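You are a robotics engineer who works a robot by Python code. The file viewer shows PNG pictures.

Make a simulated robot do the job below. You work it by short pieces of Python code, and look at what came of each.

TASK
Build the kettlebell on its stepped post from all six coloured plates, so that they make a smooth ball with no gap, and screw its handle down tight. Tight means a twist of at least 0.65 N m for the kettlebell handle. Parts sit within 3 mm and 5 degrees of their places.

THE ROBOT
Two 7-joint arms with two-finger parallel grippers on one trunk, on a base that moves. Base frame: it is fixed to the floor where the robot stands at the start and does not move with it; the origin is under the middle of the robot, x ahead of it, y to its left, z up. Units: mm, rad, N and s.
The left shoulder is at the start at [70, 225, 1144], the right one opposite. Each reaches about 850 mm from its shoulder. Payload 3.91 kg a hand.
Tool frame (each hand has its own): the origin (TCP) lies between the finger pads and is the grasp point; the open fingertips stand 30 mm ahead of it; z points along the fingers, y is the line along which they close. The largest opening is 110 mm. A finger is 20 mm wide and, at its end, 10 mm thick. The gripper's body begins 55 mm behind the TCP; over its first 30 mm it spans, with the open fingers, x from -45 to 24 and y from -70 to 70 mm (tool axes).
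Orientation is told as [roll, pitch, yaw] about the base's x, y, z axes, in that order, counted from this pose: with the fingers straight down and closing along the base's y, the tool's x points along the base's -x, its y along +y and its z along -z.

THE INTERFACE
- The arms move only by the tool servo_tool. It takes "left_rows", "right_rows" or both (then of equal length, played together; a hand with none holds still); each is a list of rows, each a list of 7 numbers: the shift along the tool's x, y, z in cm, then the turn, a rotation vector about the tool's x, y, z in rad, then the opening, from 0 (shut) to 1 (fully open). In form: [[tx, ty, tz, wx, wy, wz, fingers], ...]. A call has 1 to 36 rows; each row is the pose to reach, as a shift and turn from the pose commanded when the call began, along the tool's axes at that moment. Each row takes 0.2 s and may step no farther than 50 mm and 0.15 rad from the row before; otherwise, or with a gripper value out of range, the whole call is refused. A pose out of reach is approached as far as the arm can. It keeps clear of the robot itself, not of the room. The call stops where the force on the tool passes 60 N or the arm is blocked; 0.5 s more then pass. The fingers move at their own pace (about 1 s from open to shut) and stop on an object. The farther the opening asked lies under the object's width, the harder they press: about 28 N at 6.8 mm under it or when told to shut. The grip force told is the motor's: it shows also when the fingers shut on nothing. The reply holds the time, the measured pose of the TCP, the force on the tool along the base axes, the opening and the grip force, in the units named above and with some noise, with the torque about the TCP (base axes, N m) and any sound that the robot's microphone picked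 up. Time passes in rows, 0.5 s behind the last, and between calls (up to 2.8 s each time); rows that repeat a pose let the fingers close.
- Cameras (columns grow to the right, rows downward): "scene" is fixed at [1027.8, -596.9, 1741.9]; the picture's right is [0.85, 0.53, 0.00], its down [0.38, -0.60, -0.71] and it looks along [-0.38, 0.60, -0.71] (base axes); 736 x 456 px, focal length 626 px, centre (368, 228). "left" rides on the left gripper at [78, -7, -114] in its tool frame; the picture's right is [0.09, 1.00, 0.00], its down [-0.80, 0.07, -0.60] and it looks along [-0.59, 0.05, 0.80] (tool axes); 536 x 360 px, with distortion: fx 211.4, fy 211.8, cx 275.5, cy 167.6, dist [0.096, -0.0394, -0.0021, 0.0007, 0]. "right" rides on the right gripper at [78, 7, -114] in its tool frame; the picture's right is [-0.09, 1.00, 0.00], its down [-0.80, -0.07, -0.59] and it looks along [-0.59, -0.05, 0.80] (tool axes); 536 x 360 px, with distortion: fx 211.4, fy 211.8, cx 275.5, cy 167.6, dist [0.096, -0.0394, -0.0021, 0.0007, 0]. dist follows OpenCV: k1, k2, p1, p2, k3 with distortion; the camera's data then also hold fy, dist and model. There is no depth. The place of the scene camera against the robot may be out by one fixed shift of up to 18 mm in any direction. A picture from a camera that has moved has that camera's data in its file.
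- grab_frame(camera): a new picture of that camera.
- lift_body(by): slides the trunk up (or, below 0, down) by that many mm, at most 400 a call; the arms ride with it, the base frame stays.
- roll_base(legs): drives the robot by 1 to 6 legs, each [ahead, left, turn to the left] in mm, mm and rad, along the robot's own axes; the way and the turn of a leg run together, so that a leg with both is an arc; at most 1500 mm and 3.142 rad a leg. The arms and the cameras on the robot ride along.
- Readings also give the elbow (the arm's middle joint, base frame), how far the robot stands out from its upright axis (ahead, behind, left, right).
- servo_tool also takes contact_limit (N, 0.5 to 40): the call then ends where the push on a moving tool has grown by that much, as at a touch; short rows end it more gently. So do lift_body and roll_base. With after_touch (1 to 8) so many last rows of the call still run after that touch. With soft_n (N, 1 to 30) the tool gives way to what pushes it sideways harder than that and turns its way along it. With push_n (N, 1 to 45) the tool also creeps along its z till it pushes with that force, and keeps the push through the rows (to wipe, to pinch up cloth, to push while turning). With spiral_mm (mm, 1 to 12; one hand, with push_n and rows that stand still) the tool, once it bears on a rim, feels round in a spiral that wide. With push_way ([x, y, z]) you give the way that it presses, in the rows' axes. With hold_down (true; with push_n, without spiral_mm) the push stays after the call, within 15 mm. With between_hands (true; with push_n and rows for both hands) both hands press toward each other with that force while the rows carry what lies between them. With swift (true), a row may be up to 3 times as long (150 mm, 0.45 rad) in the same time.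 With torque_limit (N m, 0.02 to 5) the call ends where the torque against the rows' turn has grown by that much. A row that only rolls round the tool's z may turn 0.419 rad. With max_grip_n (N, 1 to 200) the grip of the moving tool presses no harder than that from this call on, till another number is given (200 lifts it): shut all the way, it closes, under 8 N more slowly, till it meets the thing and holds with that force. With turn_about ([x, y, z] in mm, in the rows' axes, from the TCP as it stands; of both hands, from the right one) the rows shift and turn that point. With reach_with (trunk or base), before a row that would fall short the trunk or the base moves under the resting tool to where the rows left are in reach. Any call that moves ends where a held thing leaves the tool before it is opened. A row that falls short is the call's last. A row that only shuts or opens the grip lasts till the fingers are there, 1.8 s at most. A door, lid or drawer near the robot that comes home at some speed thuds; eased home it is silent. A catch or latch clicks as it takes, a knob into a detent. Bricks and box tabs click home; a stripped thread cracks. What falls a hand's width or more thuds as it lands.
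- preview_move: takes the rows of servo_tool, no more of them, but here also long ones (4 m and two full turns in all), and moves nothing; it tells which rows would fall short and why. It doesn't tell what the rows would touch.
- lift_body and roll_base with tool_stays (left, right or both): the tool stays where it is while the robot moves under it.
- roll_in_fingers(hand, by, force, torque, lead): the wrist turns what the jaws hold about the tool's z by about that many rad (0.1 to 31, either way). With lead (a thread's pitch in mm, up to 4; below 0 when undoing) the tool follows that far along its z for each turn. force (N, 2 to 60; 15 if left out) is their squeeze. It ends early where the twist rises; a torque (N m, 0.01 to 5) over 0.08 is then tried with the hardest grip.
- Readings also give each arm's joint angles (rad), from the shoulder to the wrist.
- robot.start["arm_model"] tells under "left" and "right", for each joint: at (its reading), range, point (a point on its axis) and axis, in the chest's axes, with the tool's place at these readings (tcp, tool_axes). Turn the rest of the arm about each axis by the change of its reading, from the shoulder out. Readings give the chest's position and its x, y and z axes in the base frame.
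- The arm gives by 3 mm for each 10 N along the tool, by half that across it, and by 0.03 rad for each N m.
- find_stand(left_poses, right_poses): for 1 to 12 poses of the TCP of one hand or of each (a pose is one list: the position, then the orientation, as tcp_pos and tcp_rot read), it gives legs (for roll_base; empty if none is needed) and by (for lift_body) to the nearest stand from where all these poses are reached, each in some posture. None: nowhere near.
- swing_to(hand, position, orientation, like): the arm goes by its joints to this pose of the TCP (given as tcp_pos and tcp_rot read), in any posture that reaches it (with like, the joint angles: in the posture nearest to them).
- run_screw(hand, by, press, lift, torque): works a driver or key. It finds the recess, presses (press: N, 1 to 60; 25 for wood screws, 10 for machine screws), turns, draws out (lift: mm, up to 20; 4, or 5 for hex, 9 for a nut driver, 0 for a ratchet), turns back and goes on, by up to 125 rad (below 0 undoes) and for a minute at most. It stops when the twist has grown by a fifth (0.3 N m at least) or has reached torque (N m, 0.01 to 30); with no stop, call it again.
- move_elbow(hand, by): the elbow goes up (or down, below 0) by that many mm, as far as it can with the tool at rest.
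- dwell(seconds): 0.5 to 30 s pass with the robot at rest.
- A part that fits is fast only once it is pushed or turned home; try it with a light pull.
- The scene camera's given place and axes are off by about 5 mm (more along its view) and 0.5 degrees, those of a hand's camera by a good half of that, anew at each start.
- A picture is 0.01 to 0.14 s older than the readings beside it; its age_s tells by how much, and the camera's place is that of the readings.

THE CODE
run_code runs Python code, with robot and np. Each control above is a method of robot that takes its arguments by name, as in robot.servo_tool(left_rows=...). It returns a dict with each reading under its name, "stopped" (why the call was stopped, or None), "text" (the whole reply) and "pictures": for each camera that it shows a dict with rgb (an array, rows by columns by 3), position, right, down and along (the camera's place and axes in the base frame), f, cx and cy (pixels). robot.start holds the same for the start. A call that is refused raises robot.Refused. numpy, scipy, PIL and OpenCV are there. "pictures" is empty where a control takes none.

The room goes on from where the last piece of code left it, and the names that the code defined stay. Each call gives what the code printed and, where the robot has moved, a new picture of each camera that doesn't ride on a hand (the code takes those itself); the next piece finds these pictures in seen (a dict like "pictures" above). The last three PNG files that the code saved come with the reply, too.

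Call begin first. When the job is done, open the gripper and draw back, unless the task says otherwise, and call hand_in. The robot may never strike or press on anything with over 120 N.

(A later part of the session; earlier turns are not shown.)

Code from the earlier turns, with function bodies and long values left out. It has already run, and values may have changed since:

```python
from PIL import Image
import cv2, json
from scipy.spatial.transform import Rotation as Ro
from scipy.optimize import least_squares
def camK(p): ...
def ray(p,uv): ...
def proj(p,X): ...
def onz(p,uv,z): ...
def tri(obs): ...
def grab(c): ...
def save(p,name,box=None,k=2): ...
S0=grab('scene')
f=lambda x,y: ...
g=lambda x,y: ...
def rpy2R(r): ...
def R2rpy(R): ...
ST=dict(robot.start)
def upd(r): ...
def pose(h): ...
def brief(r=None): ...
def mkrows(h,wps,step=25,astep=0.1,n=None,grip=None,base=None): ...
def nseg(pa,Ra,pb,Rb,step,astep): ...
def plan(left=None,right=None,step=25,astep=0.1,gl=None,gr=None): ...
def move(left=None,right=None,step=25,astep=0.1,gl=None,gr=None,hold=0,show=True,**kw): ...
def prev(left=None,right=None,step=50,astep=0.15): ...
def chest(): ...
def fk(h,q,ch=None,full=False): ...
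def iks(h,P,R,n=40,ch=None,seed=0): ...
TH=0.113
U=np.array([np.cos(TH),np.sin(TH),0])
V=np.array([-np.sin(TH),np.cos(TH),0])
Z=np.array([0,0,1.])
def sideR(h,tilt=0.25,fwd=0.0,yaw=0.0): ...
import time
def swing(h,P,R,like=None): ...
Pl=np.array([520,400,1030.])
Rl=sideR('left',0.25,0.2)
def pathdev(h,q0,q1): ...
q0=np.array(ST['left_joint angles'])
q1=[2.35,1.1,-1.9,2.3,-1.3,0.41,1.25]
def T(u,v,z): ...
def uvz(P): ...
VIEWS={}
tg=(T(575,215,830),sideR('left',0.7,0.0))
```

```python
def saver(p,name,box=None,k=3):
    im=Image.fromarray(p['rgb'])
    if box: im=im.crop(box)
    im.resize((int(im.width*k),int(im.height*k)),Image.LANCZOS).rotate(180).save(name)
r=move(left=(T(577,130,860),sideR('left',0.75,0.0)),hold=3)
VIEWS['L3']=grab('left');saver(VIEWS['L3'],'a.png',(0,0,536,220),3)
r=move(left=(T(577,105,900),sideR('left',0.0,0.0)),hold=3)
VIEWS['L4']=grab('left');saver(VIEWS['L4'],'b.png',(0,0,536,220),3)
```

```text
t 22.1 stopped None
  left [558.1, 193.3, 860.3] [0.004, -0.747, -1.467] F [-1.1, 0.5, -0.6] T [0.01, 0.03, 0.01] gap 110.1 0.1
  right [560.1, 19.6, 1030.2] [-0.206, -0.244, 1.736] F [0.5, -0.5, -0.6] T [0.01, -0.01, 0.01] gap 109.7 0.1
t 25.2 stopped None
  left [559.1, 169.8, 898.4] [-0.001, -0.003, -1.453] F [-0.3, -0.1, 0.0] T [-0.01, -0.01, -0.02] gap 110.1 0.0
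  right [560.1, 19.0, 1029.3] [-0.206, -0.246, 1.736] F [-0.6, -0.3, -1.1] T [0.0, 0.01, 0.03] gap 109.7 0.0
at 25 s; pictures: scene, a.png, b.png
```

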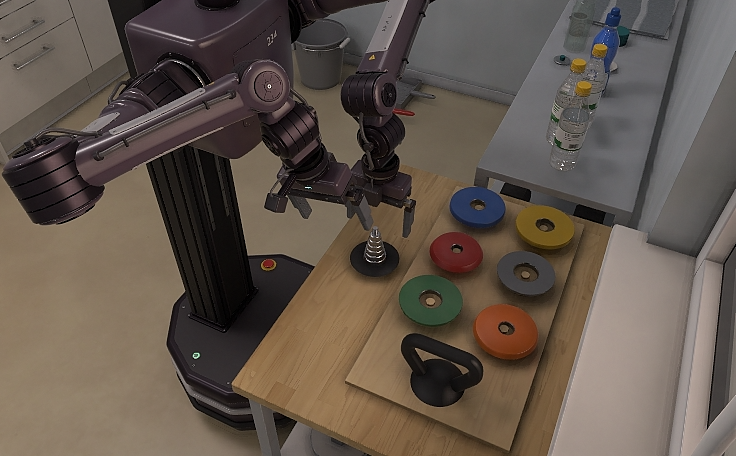

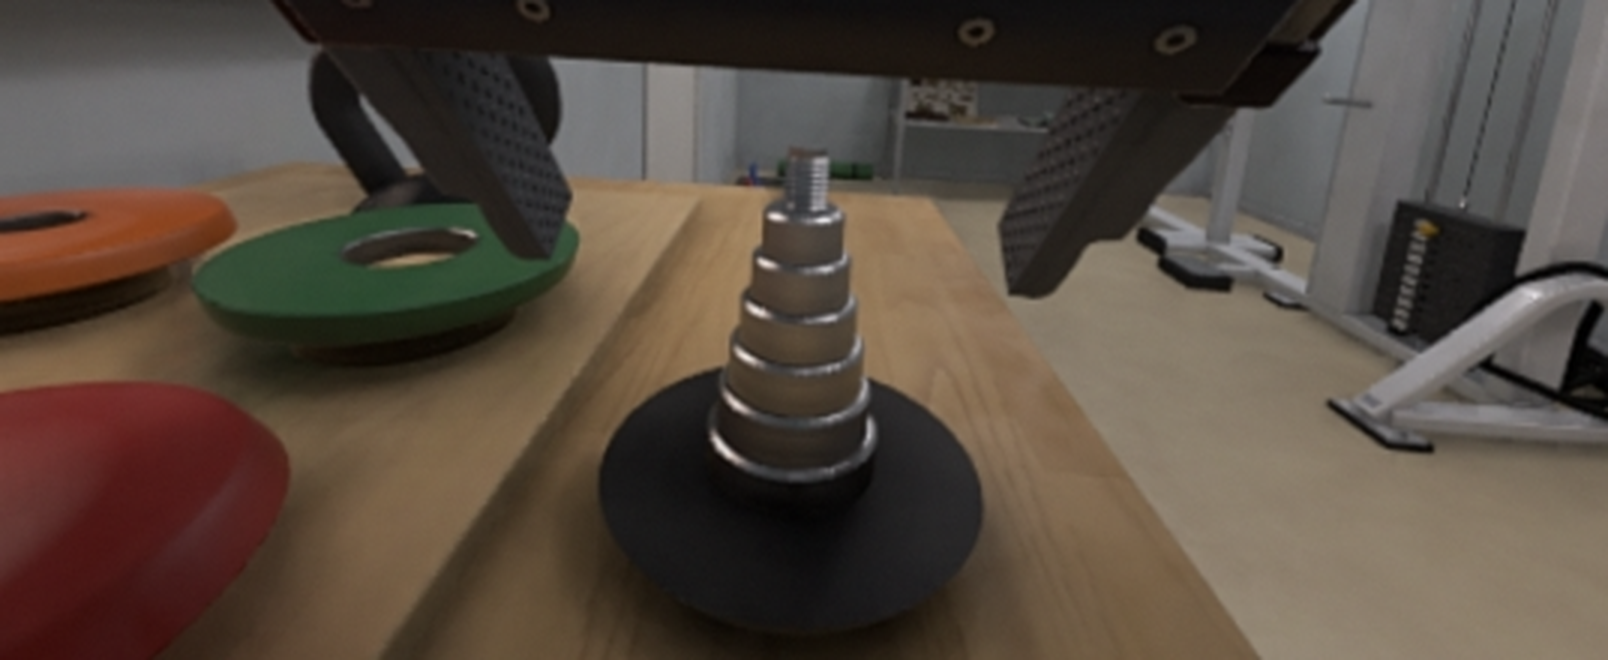

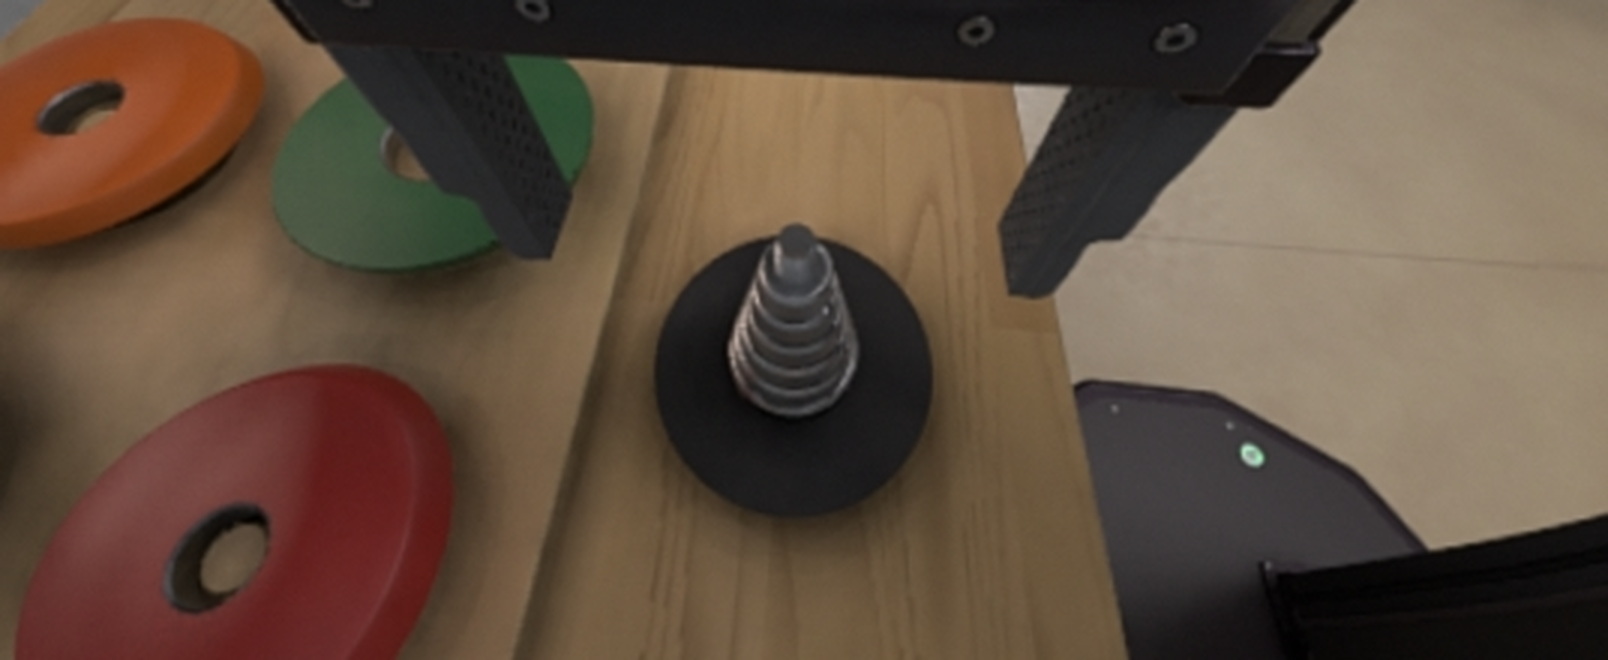

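```python
r=move(right=(T(600,-170,1030),sideR('right',0.25,0.2)),show=False)
r=move(left=(T(660,260,900),sideR('left',0.1,0.1)),hold=3,show=False)
VIEWS['L5']=grab('left');saver(VIEWS['L5'],'a.png',(0,0,536,220),3)
r=move(left=(T(790,300,890),sideR('left',0.0,0.3)),hold=3)
VIEWS['L6']=grab('left');saver(VIEWS['L6'],'b.png',(0,0,536,220),3)
r=move(left=(T(800,130,890),sideR('left',0.15,0.3)),hold=3)
VIEWS['L7']=grab('left');saver(VIEWS['L7'],'c.png',(0,0,536,220),3)
```

```text
t 31.7 stopped None
  left [747.4, 387.4, 888.4] [0.303, -0.006, -1.46] F [1.0, 0.0, -0.7] T [-0.02, 0.03, 0.04] gap 110.1 0.0
  right [613.7, -101.1, 1031.9] [-0.206, -0.246, 1.736] F [0.4, 0.9, -0.4] T [0.03, 0.01, 0.0] gap 109.7 0.1
t 34.0 stopped None
  left [781.2, 220.2, 889.9] [0.305, -0.143, -1.5] F [0.4, 0.2, 0.1] T [0.03, -0.02, 0.0] gap 110.1 0.1
  right [614.0, -101.4, 1031.8] [-0.206, -0.246, 1.736] F [0.0, 0.1, 1.0] T [-0.01, 0.03, 0.02] gap 109.7 0.1
at 34 s; pictures: scene, a.png, b.png, c.png
```

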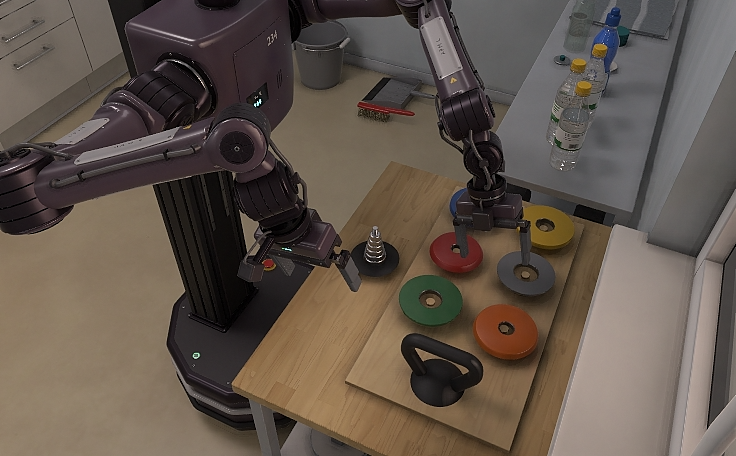

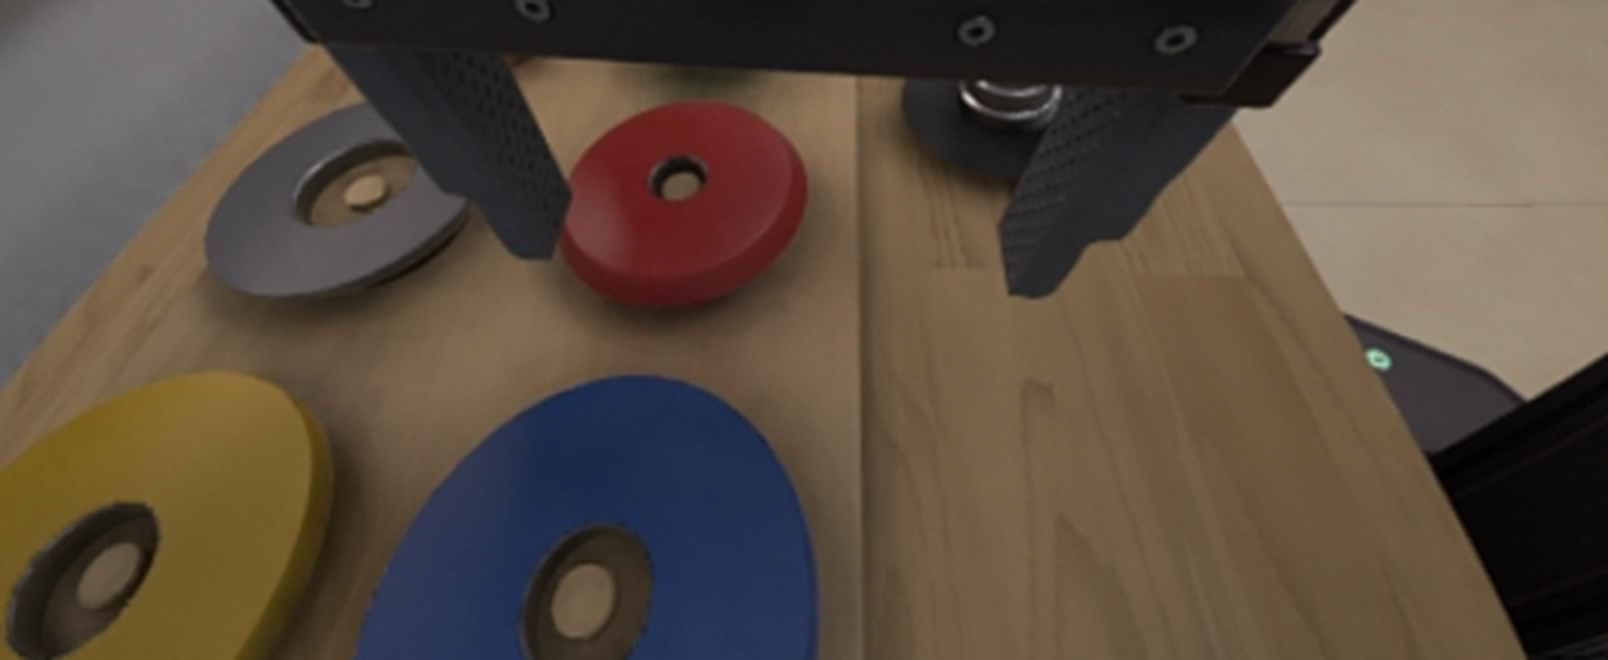

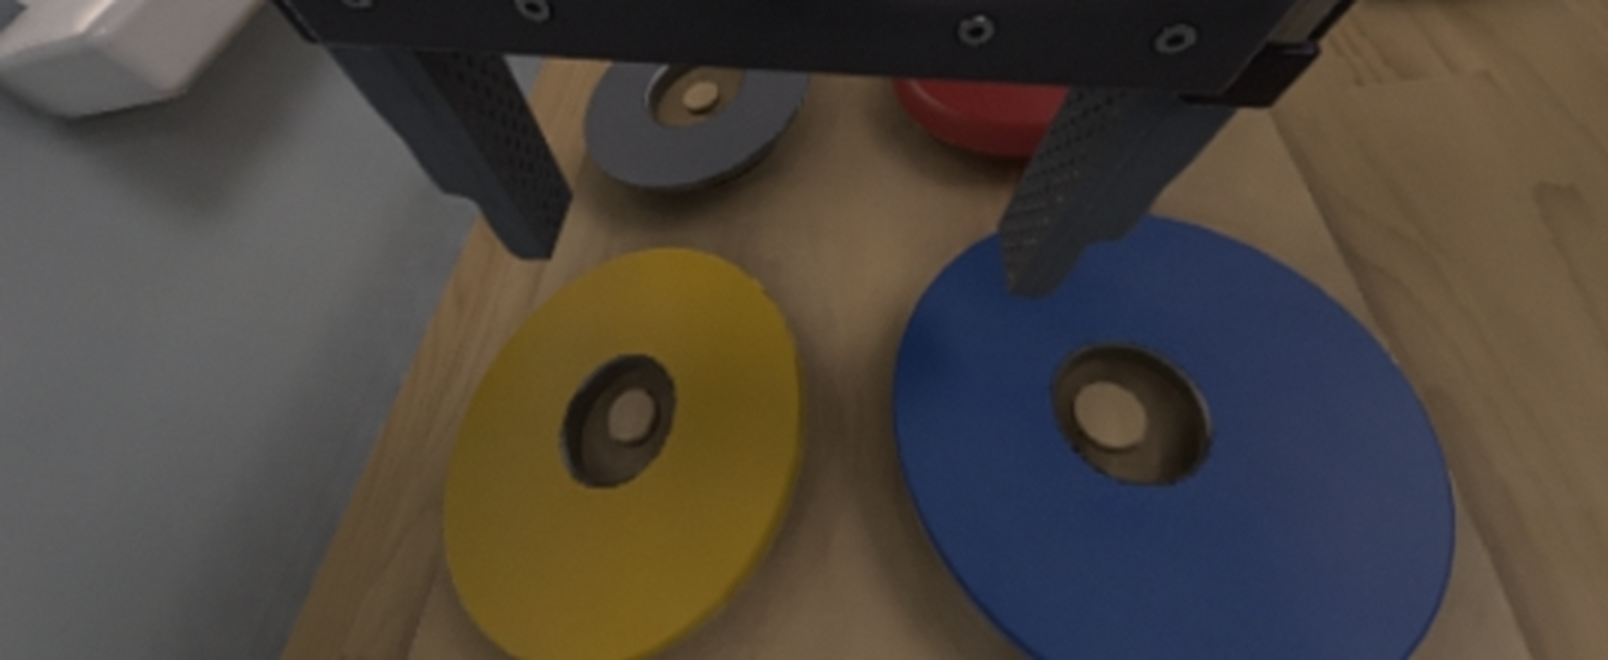

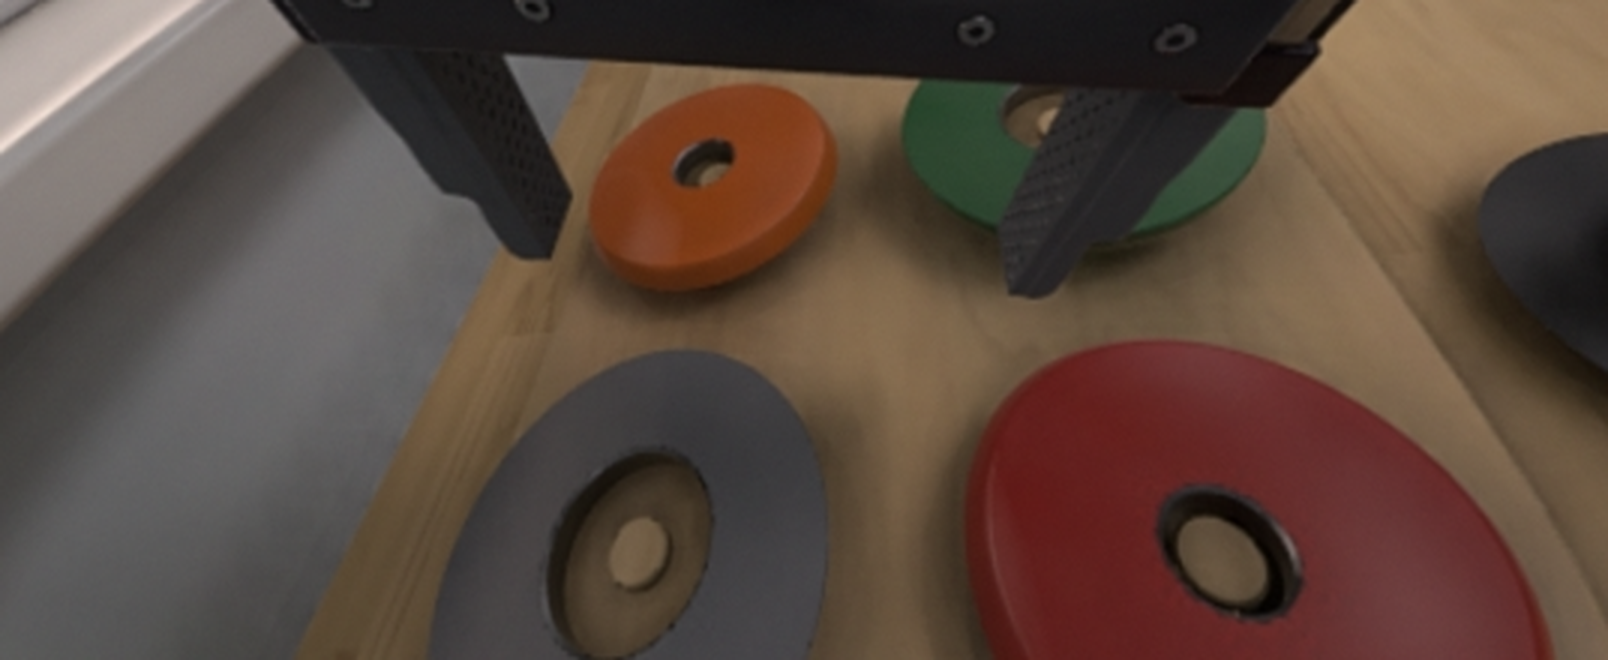

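```python
r=move(left=[(T(700,280,920),sideR('left',0.2,0.3)),(T(640,330,880),rpy2R([0,-0.6,TH-0.5]))],show=True)
r=move(left=[(T(630,330,815),rpy2R([0,-0.85,TH-0.3]))],hold=3)
print(ST['left_joint angles'],ST['left_elbow'])
VIEWS['L8']=grab('left');saver(VIEWS['L8'],'a.png',(0,0,536,220),3)
```

```text
t 38.5 stopped None
  left [601.8, 401.4, 881.4] [0.003, -0.596, -0.393] F [1.3, -0.1, -0.6] T [-0.01, -0.02, -0.05] gap 110.1 0.1
  right [613.9, -100.6, 1032.0] [-0.206, -0.244, 1.736] F [0.8, -0.2, 0.2] T [0.02, 0.0, 0.0] gap 109.7 0.1
t 39.9 stopped None
  left [588.0, 396.8, 814.3] [-0.003, -0.853, -0.18] F [-0.4, -0.3, -0.3] T [0.01, 0.01, 0.04] gap 110.1 0.0
  right [614.1, -99.8, 1031.0] [-0.206, -0.244, 1.736] F [-0.6, -0.8, 0.6] T [0.01, -0.02, -0.02] gap 109.7 0.1
[1.456, 1.176, -2.152, 2.246, -0.035, -0.775, 1.621] [288.7, 693.0, 1119.6]
at 40 s; pictures: scene, a.png
```

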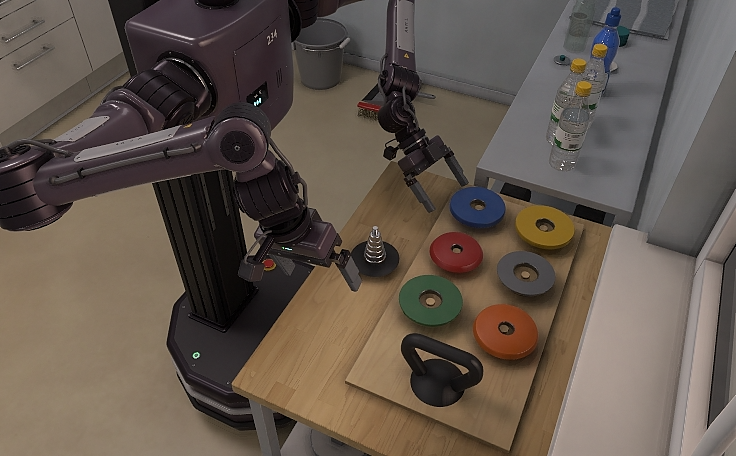

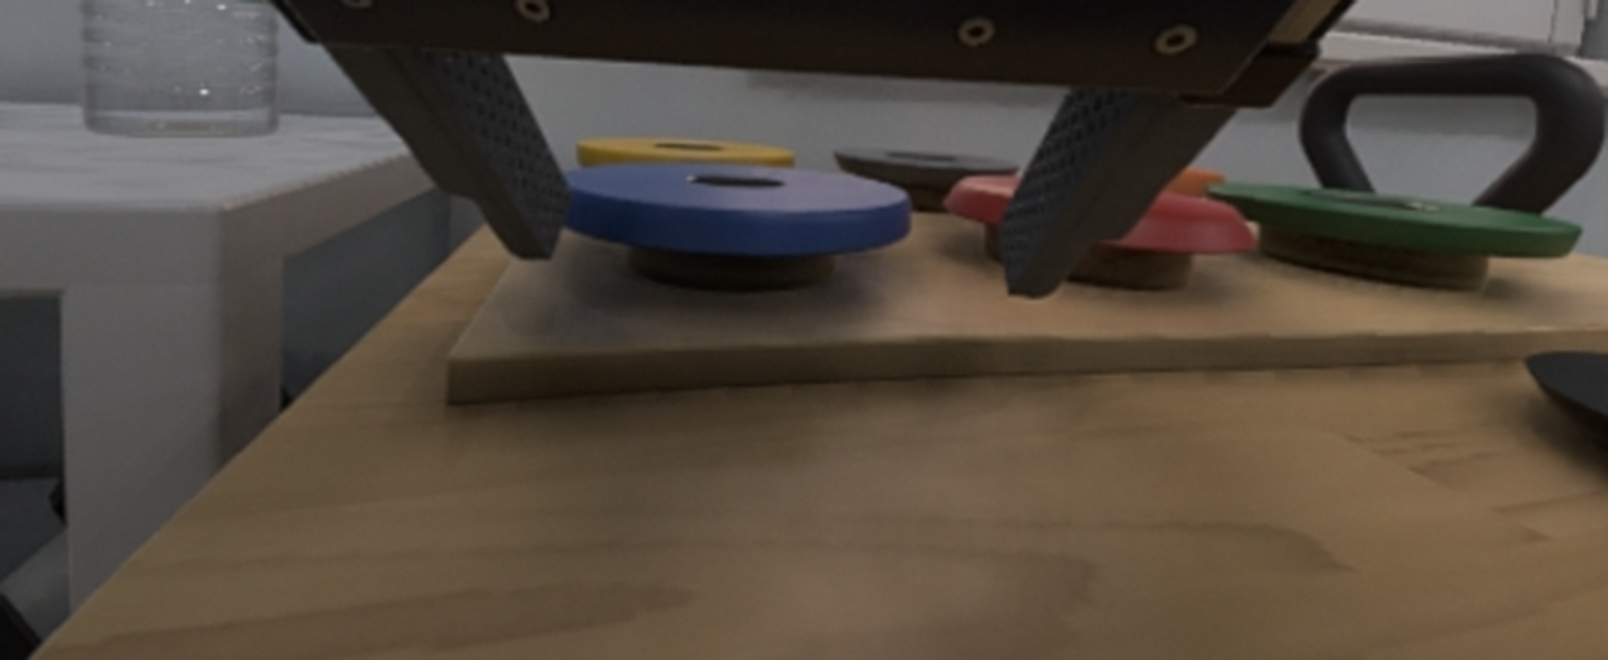

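```python
print('bottle',uvz(onz(S0,(564,163),778)))
r=move(left=[(T(600,330,900),rpy2R([0,-0.6,TH-0.5])),(T(600,330,960),sideR('left',0.3,0.2))],show=False)
r=move(right=[(T(577,40,950),sideR('right',0.25,0.0)),(T(577,66,860),sideR('right',0.7,0.0))],hold=3)
VIEWS['R2']=grab('right');saver(VIEWS['R2'],'a.png',(0,0,536,220),3)
r=move(right=(T(577,92,900),sideR('right',0.0,0.0)),hold=3,show=False)
VIEWS['R3']=grab('right')
r=move(right=(T(790,120,900),sideR('right',0.05,0.3)),hold=3)
VIEWS['R4']=grab('right');saver(VIEWS['R4'],'b.png',(0,0,536,220),3)
r=move(right=(T(790,-40,990),sideR('right',-0.1,0.3)),hold=3)
VIEWS['R5']=grab('right');saver(VIEWS['R5'],'c.png',(0,0,536,220),3)
```

```text
bottle [867.918 568.107 778.   ]
t 47.2 stopped None
  left [558.2, 397.9, 959.5] [0.211, -0.291, -1.518] F [0.0, 0.0, 0.2] T [-0.01, 0.02, -0.02] gap 110.1 0.0
  right [567.7, 132.7, 858.2] [0.001, -0.696, 1.684] F [0.4, 0.7, 0.0] T [0.02, -0.01, 0.02] gap 109.7 0.1
t 52.5 stopped None
  left [558.0, 397.1, 960.5] [0.21, -0.292, -1.518] F [0.5, -0.2, -0.5] T [0.0, 0.0, -0.03] gap 110.1 0.0
  right [772.2, 208.3, 897.5] [-0.296, -0.045, 1.694] F [0.2, -0.1, 0.2] T [0.02, -0.02, -0.02] gap 109.7 0.0
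t 54.8 stopped None
  left [558.1, 396.9, 960.5] [0.21, -0.292, -1.518] F [-0.4, -1.3, 0.3] T [0.02, 0.01, -0.01] gap 110.1 0.0
  right [789.5, 53.4, 989.5] [-0.298, 0.097, 1.66] F [0.3, -0.2, 0.2] T [0.01, -0.01, -0.02] gap 109.7 0.1
at 55 s; pictures: scene, a.png, b.png, c.png
```

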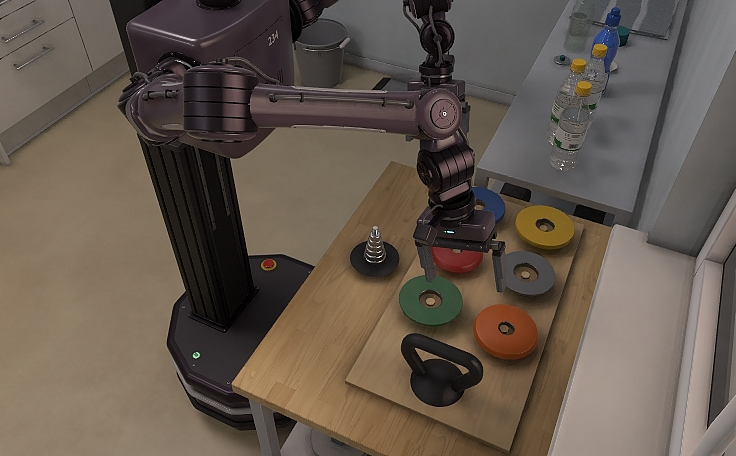

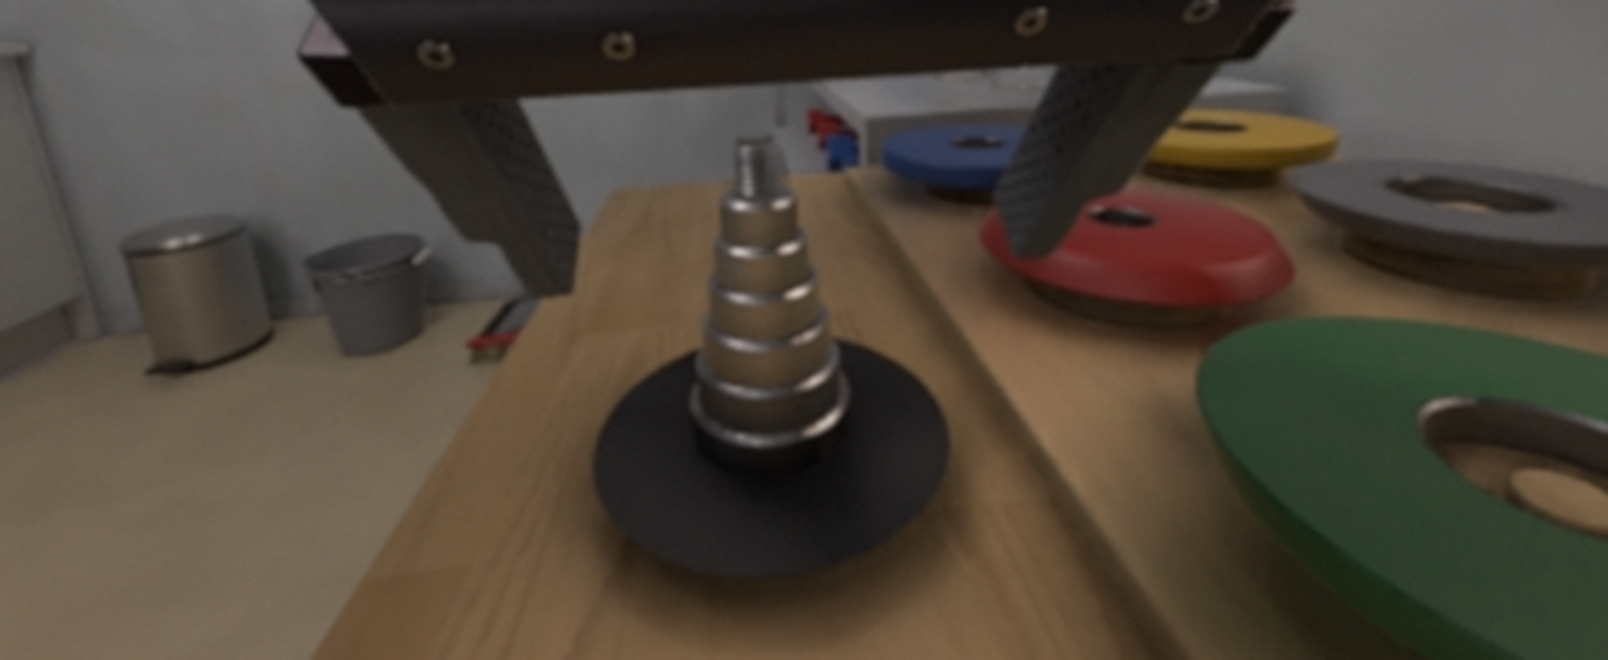

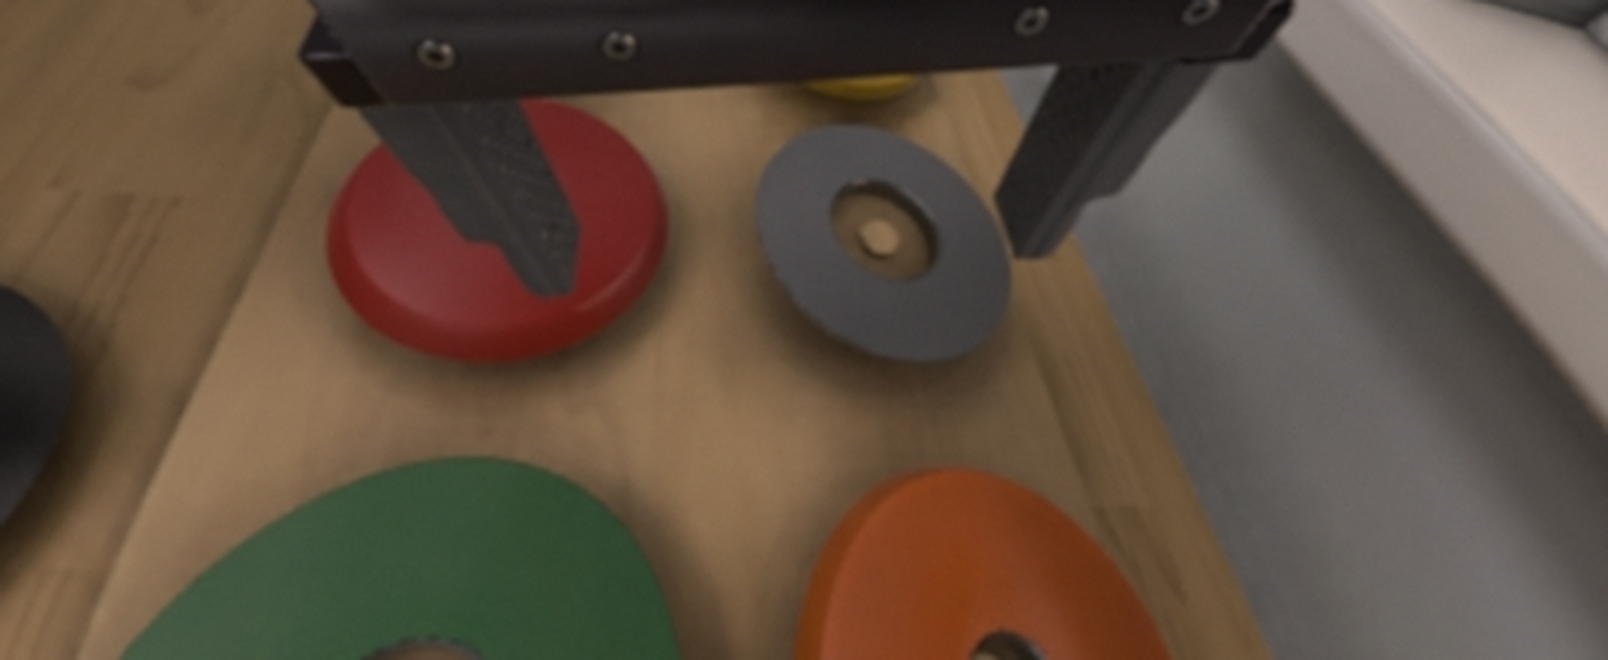

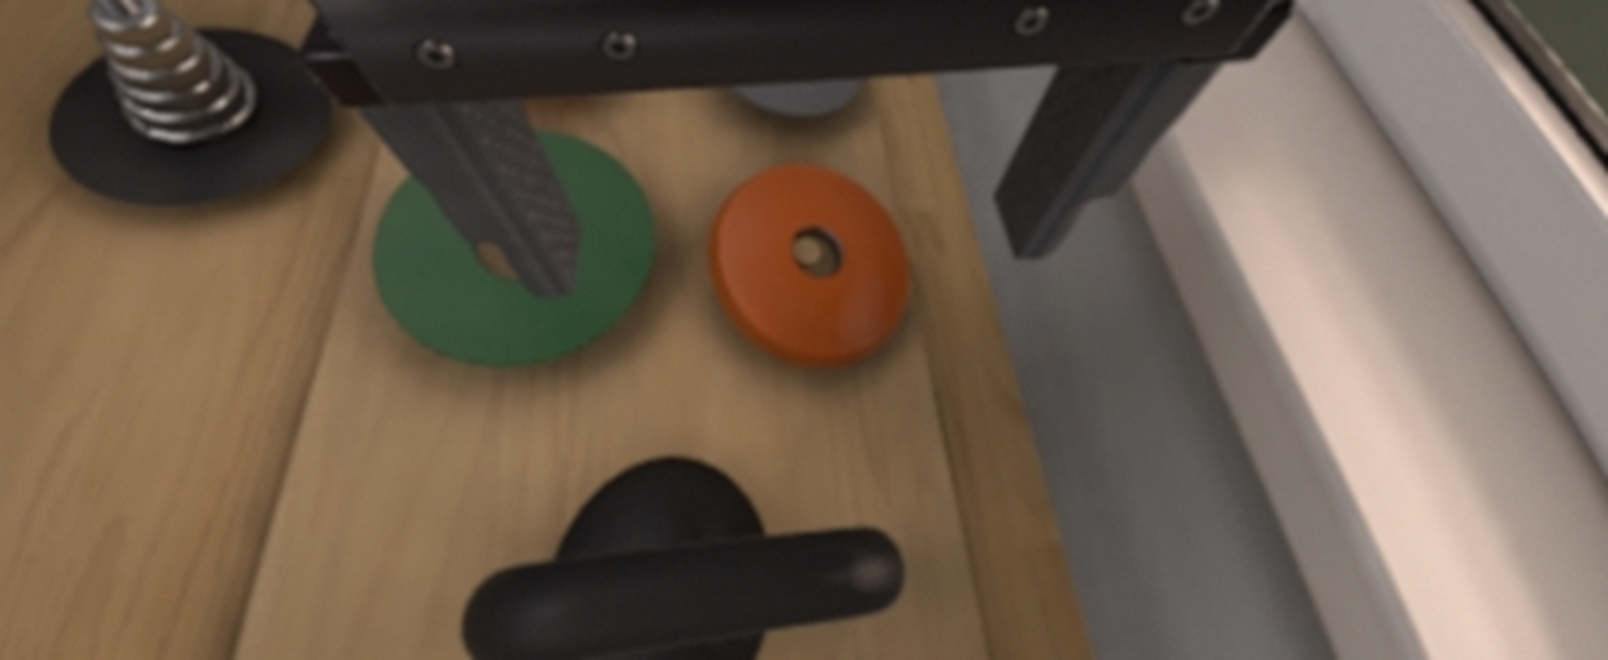

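```python
from scipy.ndimage import map_coordinates, gaussian_filter
from scipy.spatial import ConvexHull
def gmask(h):
    m=np.ones((360,536),np.uint8)
    if h=='L': poly=[(0,220),(95,185),(120,180),(160,137),(172,135),(188,117),(204,117),(207,150),(184,187),(362,198),(343,152),(349,130),(367,130),(384,150),(394,153),(430,200),(536,215),(536,360),(0,360)]
    else: poly=[(0,230),(112,196),(128,195),(160,150),(172,148),(186,130),(202,130),(208,156),(186,194),(357,184),(340,146),(342,118),(360,117),(374,135),(386,137),(420,180),(536,190),(536,360),(0,360)]
    cv2.fillPoly(m,[np.array(poly,np.int32)],0);return m
GM={'L':gmask('L'),'R':gmask('R')}
CAL={'L':np.zeros(6),'R':np.zeros(6)}
def cal(p,c):
    K,d,R,pos=camK(p)
    R2=Ro.from_rotvec(c[3:]).as_matrix()@R
    q=dict(p);q['right'],q['down'],q['along']=R2;q['position']=pos+R.T@c[:3];return q
def circ(u,v,z,r,a): return (u+r*np.cos(a))[:,None]*U+(v+r*np.sin(a))[:,None]*V+z*Z
# u,v,z0,z1,r0,r1,rh
OBJ={'grey':[880,174,777,789,52,58,25.5],'green':[733,28,777,789,58,61.5,23],'yellow':[880,327,777,790,61.5,62.5,20.5],
'blue':[728,325,777,790,62.5,60,18],'orange':[885,25,777,790,60,55,15.5],'red':[732,175,777,790,55,47,13],'base':[577,98,745,760,36,52,0]}
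OBJ={k:np.array(v,float) for k,v in OBJ.items()}
AA=np.linspace(0,2*np.pi,72,endpoint=False)
def overlay(p,objs,k=3,box=(0,0,536,220),extra=[]):
    im=cv2.resize(p['rgb'],None,fx=k,fy=k,interpolation=cv2.INTER_CUBIC)
    K,d,R,c=camK(p)
    L=list(extra)
    for o in objs.values():
        L+=[(o[0],o[1],o[2],o[4]),(o[0],o[1],o[3],o[5]),(o[0],o[1],o[3],o[6])]
    for u,v,z,r in L:
        X=circ(u,v,z,r,AA);Y=(X-c)@R.T
        ok=(Y[:,2]>20)&(np.hypot(Y[:,0],Y[:,1])<1.5*Y[:,2])
        for x,y in proj(p,X)[ok]: cv2.circle(im,(int(round((x+.5)*k-.5)),int(round((y+.5)*k-.5))),1,(0,255,255),-1)
    return im[box[1]*k:box[3]*k,box[0]*k:box[2]*k][::-1,::-1]
def sheet(names,fn,k=2,objs=None):
    ims=[overlay(cal(VIEWS[n],CAL[n[0]]),OBJ if objs is None else objs,k) for n in names]
    Image.fromarray(np.vstack(ims)).save(fn)
sheet(['L3','L4','L7'],'a.png');sheet(['L5','L8','R4'],'b.png')
```

```text
at 55 s; pictures: a.png, b.png
```

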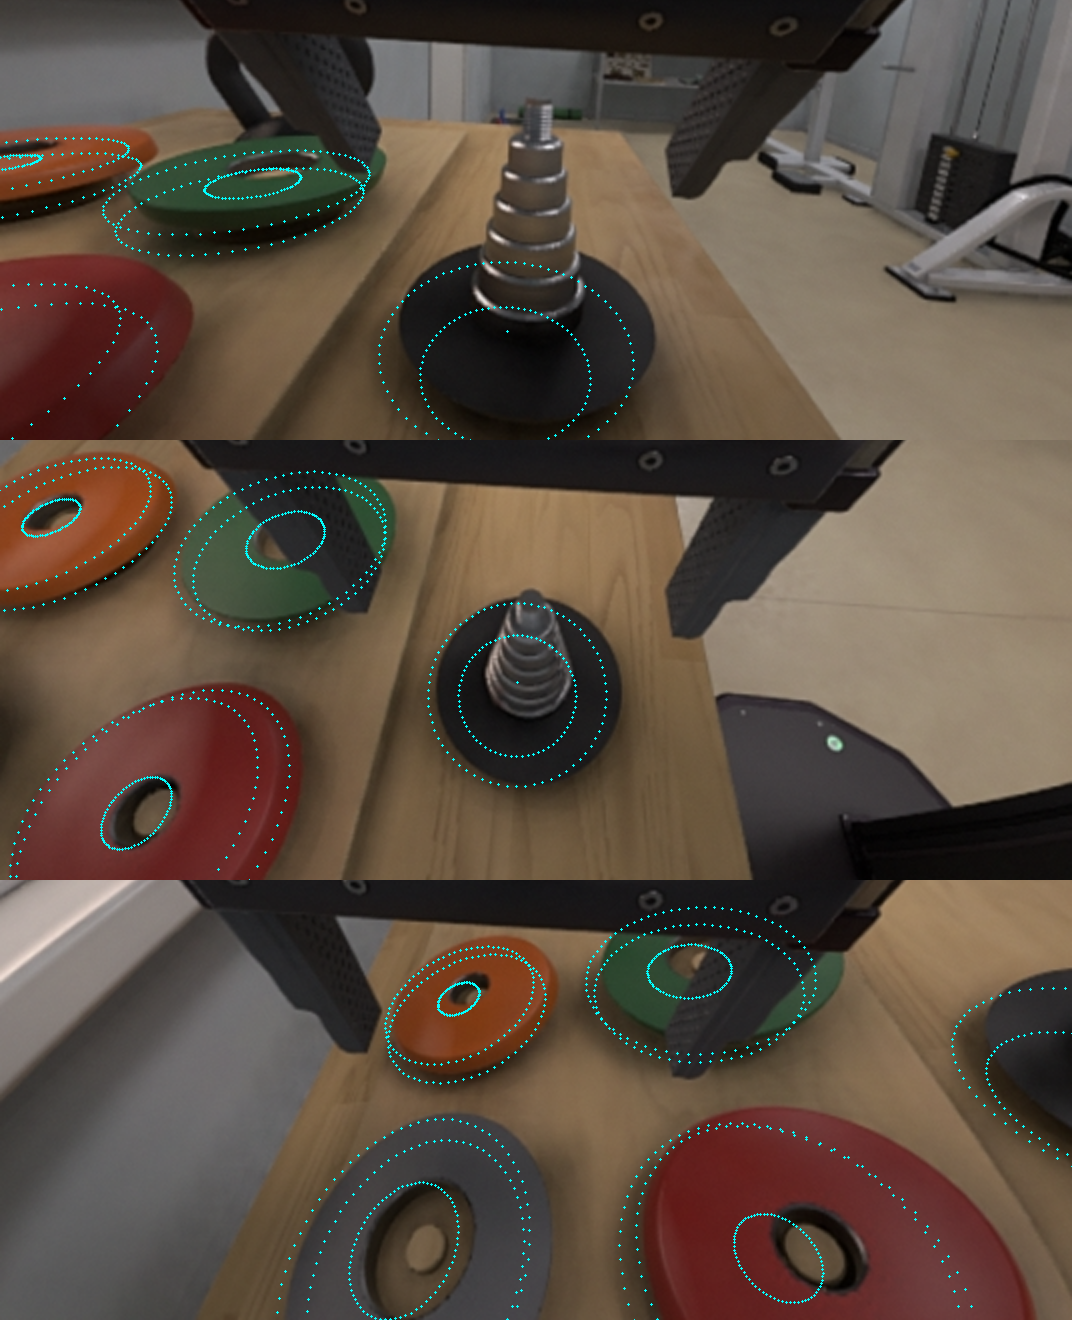

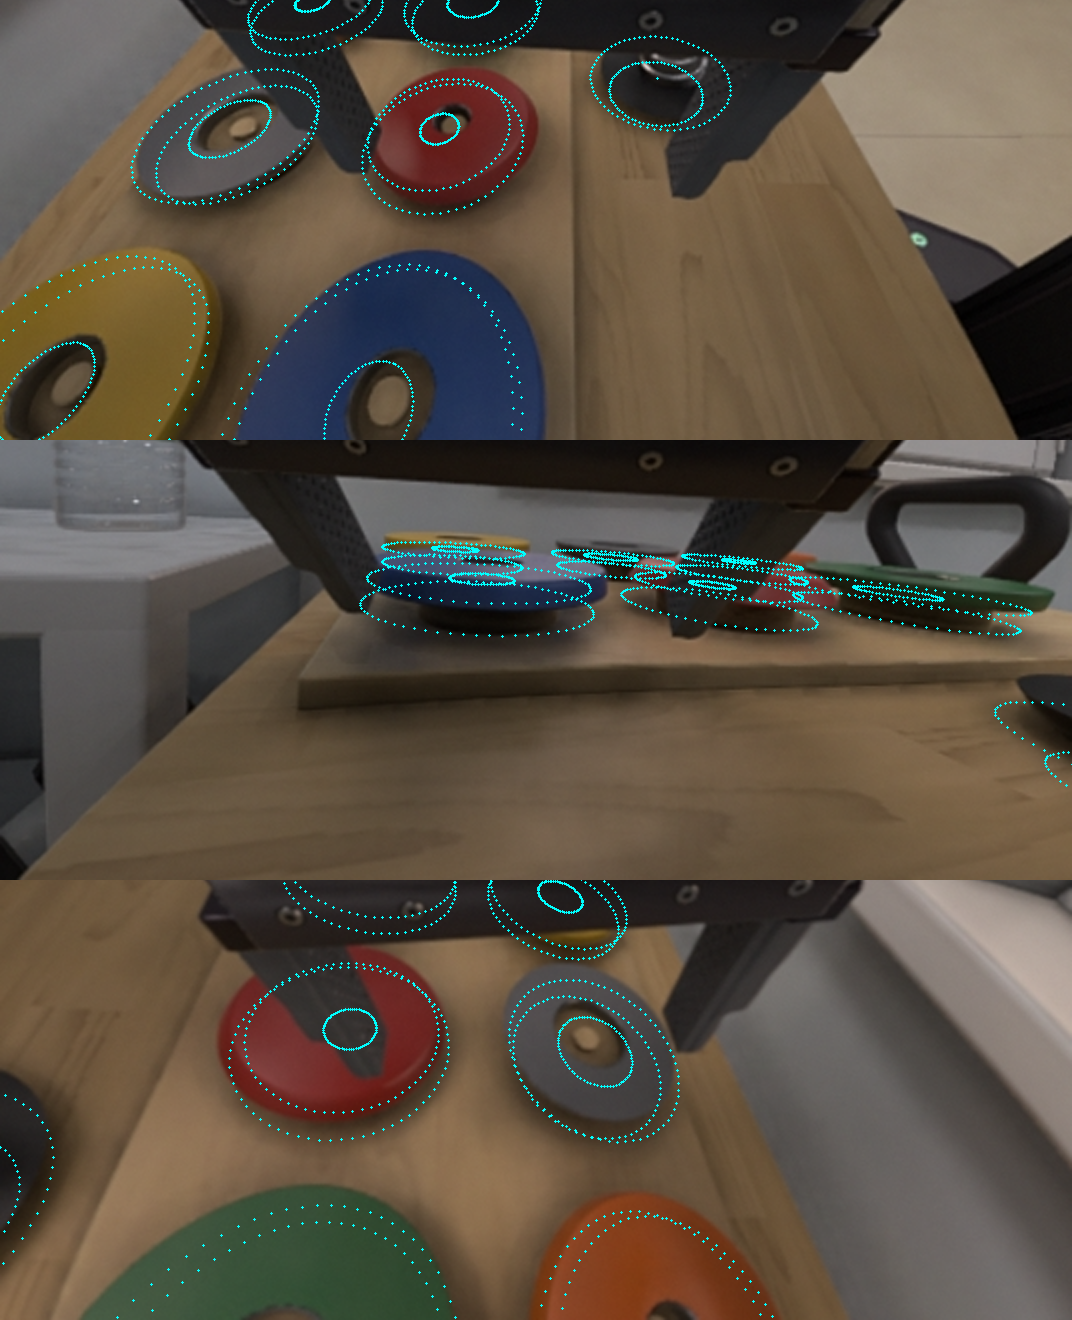

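```python
for k in OBJ: OBJ[k][0]-=6;OBJ[k][2:4]+=9
def chroma(p):
    if 'ch' not in p:
        a=p['rgb'].astype(float)+6
        s=a.sum(2,keepdims=True)
        c=np.concatenate([a/s*300,np.log(s)*22],2)
        p['ch']=np.stack([gaussian_filter(c[...,i],0.7) for i in range(4)],2)
    return p['ch']
def inview(p,X,mask):
    K,d,R,c=camK(p);Y=(X-c)@R.T
    ok=(Y[:,2]>20)&(np.hypot(Y[:,0],Y[:,1])<1.35*Y[:,2])
    uv=proj(p,X);H,W=p['rgb'].shape[:2]
    ok&=(uv[:,0]>5)&(uv[:,0]<W-6)&(uv[:,1]>5)&(uv[:,1]<H-6)
    if mask is not None: ok[ok]=mask[uv[ok,1].round().astype(int),uv[ok,0].round().astype(int)]>0
    return ok,uv
def edge_search(p,uv,n,w):
    ch=chroma(p);s=np.arange(-w,w+.01,.25)
    pts=uv[:,None,:]+s[None,:,None]*n[:,None,:]
    val=np.stack([map_coordinates(ch[...,i],[pts[...,1],pts[...,0]],order=1,mode='nearest') for i in range(4)],-1)
    gr=np.linalg.norm(val[:,4:]-val[:,:-4],axis=2);ss=s[2:-2]
    j=gr.argmax(1);gm=gr.max(1)
    wgt=np.clip(gr-0.6*gm[:,None],0,None)*(np.abs(ss[None]-ss[j][:,None])<1.6)
    off=(wgt*ss).sum(1)/np.maximum(wgt.sum(1),1e-9)
    return uv+off[:,None]*n,(gm>2.5)&(j>0)&(j<len(ss)-1)
def collect(name,p,objs,w,mask,holes=True):
    K,d,R,c=camK(p);out=[]
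    cu=uvz(c)
    for k,o in objs.items():
        # side facing test
        nr=np.array([o[3]-o[2],o[4]-o[5]]);nr/=np.linalg.norm(nr)
        dr=(cu[0]-o[0])*np.cos(AA)+(cu[1]-o[1])*np.sin(AA)-o[5];dz=cu[2]-o[3]
        face=(dr*nr[0]+dz*nr[1])/np.hypot(dr,dz)
        for ci,(z,r,sel) in enumerate([(o[2],o[4],face>0.12),(o[3],o[5],face<-0.05),(o[3],o[6],(dr>-o[5]+10))]):
            if k=='base' and ci!=1: continue
            if ci==2 and not holes: continue
            X=circ(o[0],o[1],z,r,AA);ok,uv=inview(p,X,mask);ok&=sel
            if not ok.any(): continue
            t=proj(p,circ(o[0],o[1],z,r,AA+.01))-uv;t/=np.linalg.norm(t,axis=1)[:,None];n=np.c_[t[:,1],-t[:,0]]
            e,good=edge_search(p,uv[ok],n[ok],w)
            if good.any(): out.append((name,k,ci,AA[ok][good],e[good],n[ok][good]))
    return out
def fitall(names,w,fitcal=True):
    obs=[]
    for n in names: obs+=collect(n,cal(VIEWS[n],CAL[n[0]]),OBJ,w,GM[n[0]])
    keys=list(OBJ);x0=np.r_[np.concatenate([OBJ[k] for k in keys]),CAL['L'],CAL['R'],np.zeros(6*len(names))]
    N=7*len(keys)
    def res(x):
        C={'L':x[N:N+6],'R':x[N+6:N+12]};PV=x[N+12:].reshape(-1,6)
        cams={n:camK(cal(VIEWS[n],C[n[0]]+PV[i])) for i,n in enumerate(names)};r=[]
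        for n,k,ci,a,e,nn in obs:
            o=x[7*keys.index(k):][:7];z,rr=[(o[2],o[4]),(o[3],o[5]),(o[3],o[6])][ci]
            K,d,R,c=cams[n];Y=(circ(o[0],o[1],z,rr,a)-c)@R.T
            xy=Y[:,:2]/Y[:,2:];r2=(xy**2).sum(1);f_=1+d[0]*r2+d[1]*r2*r2
            xd=xy[:,0]*f_+2*d[2]*xy[:,0]*xy[:,1]+d[3]*(r2+2*xy[:,0]**2);yd=xy[:,1]*f_+d[2]*(r2+2*xy[:,1]**2)+2*d[3]*xy[:,0]*xy[:,1]
            uv=np.c_[xd*K[0,0]+K[0,2],yd*K[1,1]+K[1,2]]
            r.append(((uv-e)*nn).sum(1))
        r=np.concatenate(r);r=np.sign(r)*np.sqrt(np.log1p((r/0.6)**2))*0.6
        sc=np.array([3,3,3,.006,.006,.006])*(1 if fitcal else .01);sv=np.array([.5,.5,.5,.002,.002,.002])
        return np.r_[r,(x[:N]-x0[:N])*.05,C['L']/sc,C['R']/sc,(PV/sv).ravel()]
    s=least_squares(res,x0,x_scale='jac',max_nfev=12)
    for i,k in enumerate(keys): OBJ[k]=s.x[7*i:7*i+7]
    CAL['L']=s.x[N:N+6];CAL['R']=s.x[N+6:N+12]
    print('w',w,'n',len(s.fun),'med',np.median(np.abs(s.fun)))
    return s.x[N+12:].reshape(-1,6)
names=['L1','L3','L4','L5','L6','L7','L8','R1','R2','R3','R4','R5']
t0=time.time()
for w in [6,4,3,2.5]: PV=fitall(names,w)
for k in OBJ: print(k,OBJ[k].round(1))
print(CAL,time.time()-t0);print(PV)
sheet(['L3','L4','L7'],'a.png');sheet(['L5','L8','R4'],'b.png')
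```

```text
w 6 n 3535 med 0.2952031673693992
w 4 n 3991 med 0.24304749009883858
w 3 n 3953 med 0.2368721514002819
w 2.5 n 3874 med 0.21942103481979525
grey [868.4 177.6 787.6 801.6  44.2  57.6  24.1]
green [723.8  30.3 789.2 801.3  54.6  60.4  22.1]
yellow [867.4 325.8 785.8 802.1  55.7  61.7  18.9]
blue [717.8 322.8 788.8 801.4  59.5  60.1  17. ]
orange [874.   28.8 789.1 801.7  58.8  55.7  13.3]
red [722.6 176.1 789.7 801.4  55.   48.5  12.4]
base [571.6 100.7 754.  773.1  36.   50.9   0. ]
{'L': array([ 0.235, -0.342, -1.503,  0.001, -0.005, -0.006]), 'R': array([ 4.277, -0.228, -6.067, -0.   ,  0.001,  0.004])} 166.34654068946838
[[ 0.297  0.252 -0.111  0.002 -0.001 -0.001]
 [ 0.426 -0.1   -0.004 -0.001 -0.001  0.   ]
 [-0.341 -0.245  0.03  -0.     0.     0.001]
 [ 0.022 -0.001 -0.002 -0.001  0.    -0.   ]
 [-0.301 -0.208 -0.026 -0.     0.    -0.   ]
 [ 0.074  0.436 -0.196  0.    -0.    -0.   ]
 [-0.171 -0.143  0.266 -0.    -0.     0.   ]
 [-0.173 -0.008 -0.422 -0.001  0.001  0.001]
 [ 0.072 -0.446  0.06  -0.001  0.    -0.002]
 [ 0.107  0.203  0.268  0.001 -0.002  0.001]
 [-0.091 -0.022 -0.287 -0.     0.    -0.   ]
 [ 0.203  0.267  0.213  0.002  0.001  0.   ]]
at 55 s; pictures: a.png, b.png
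```

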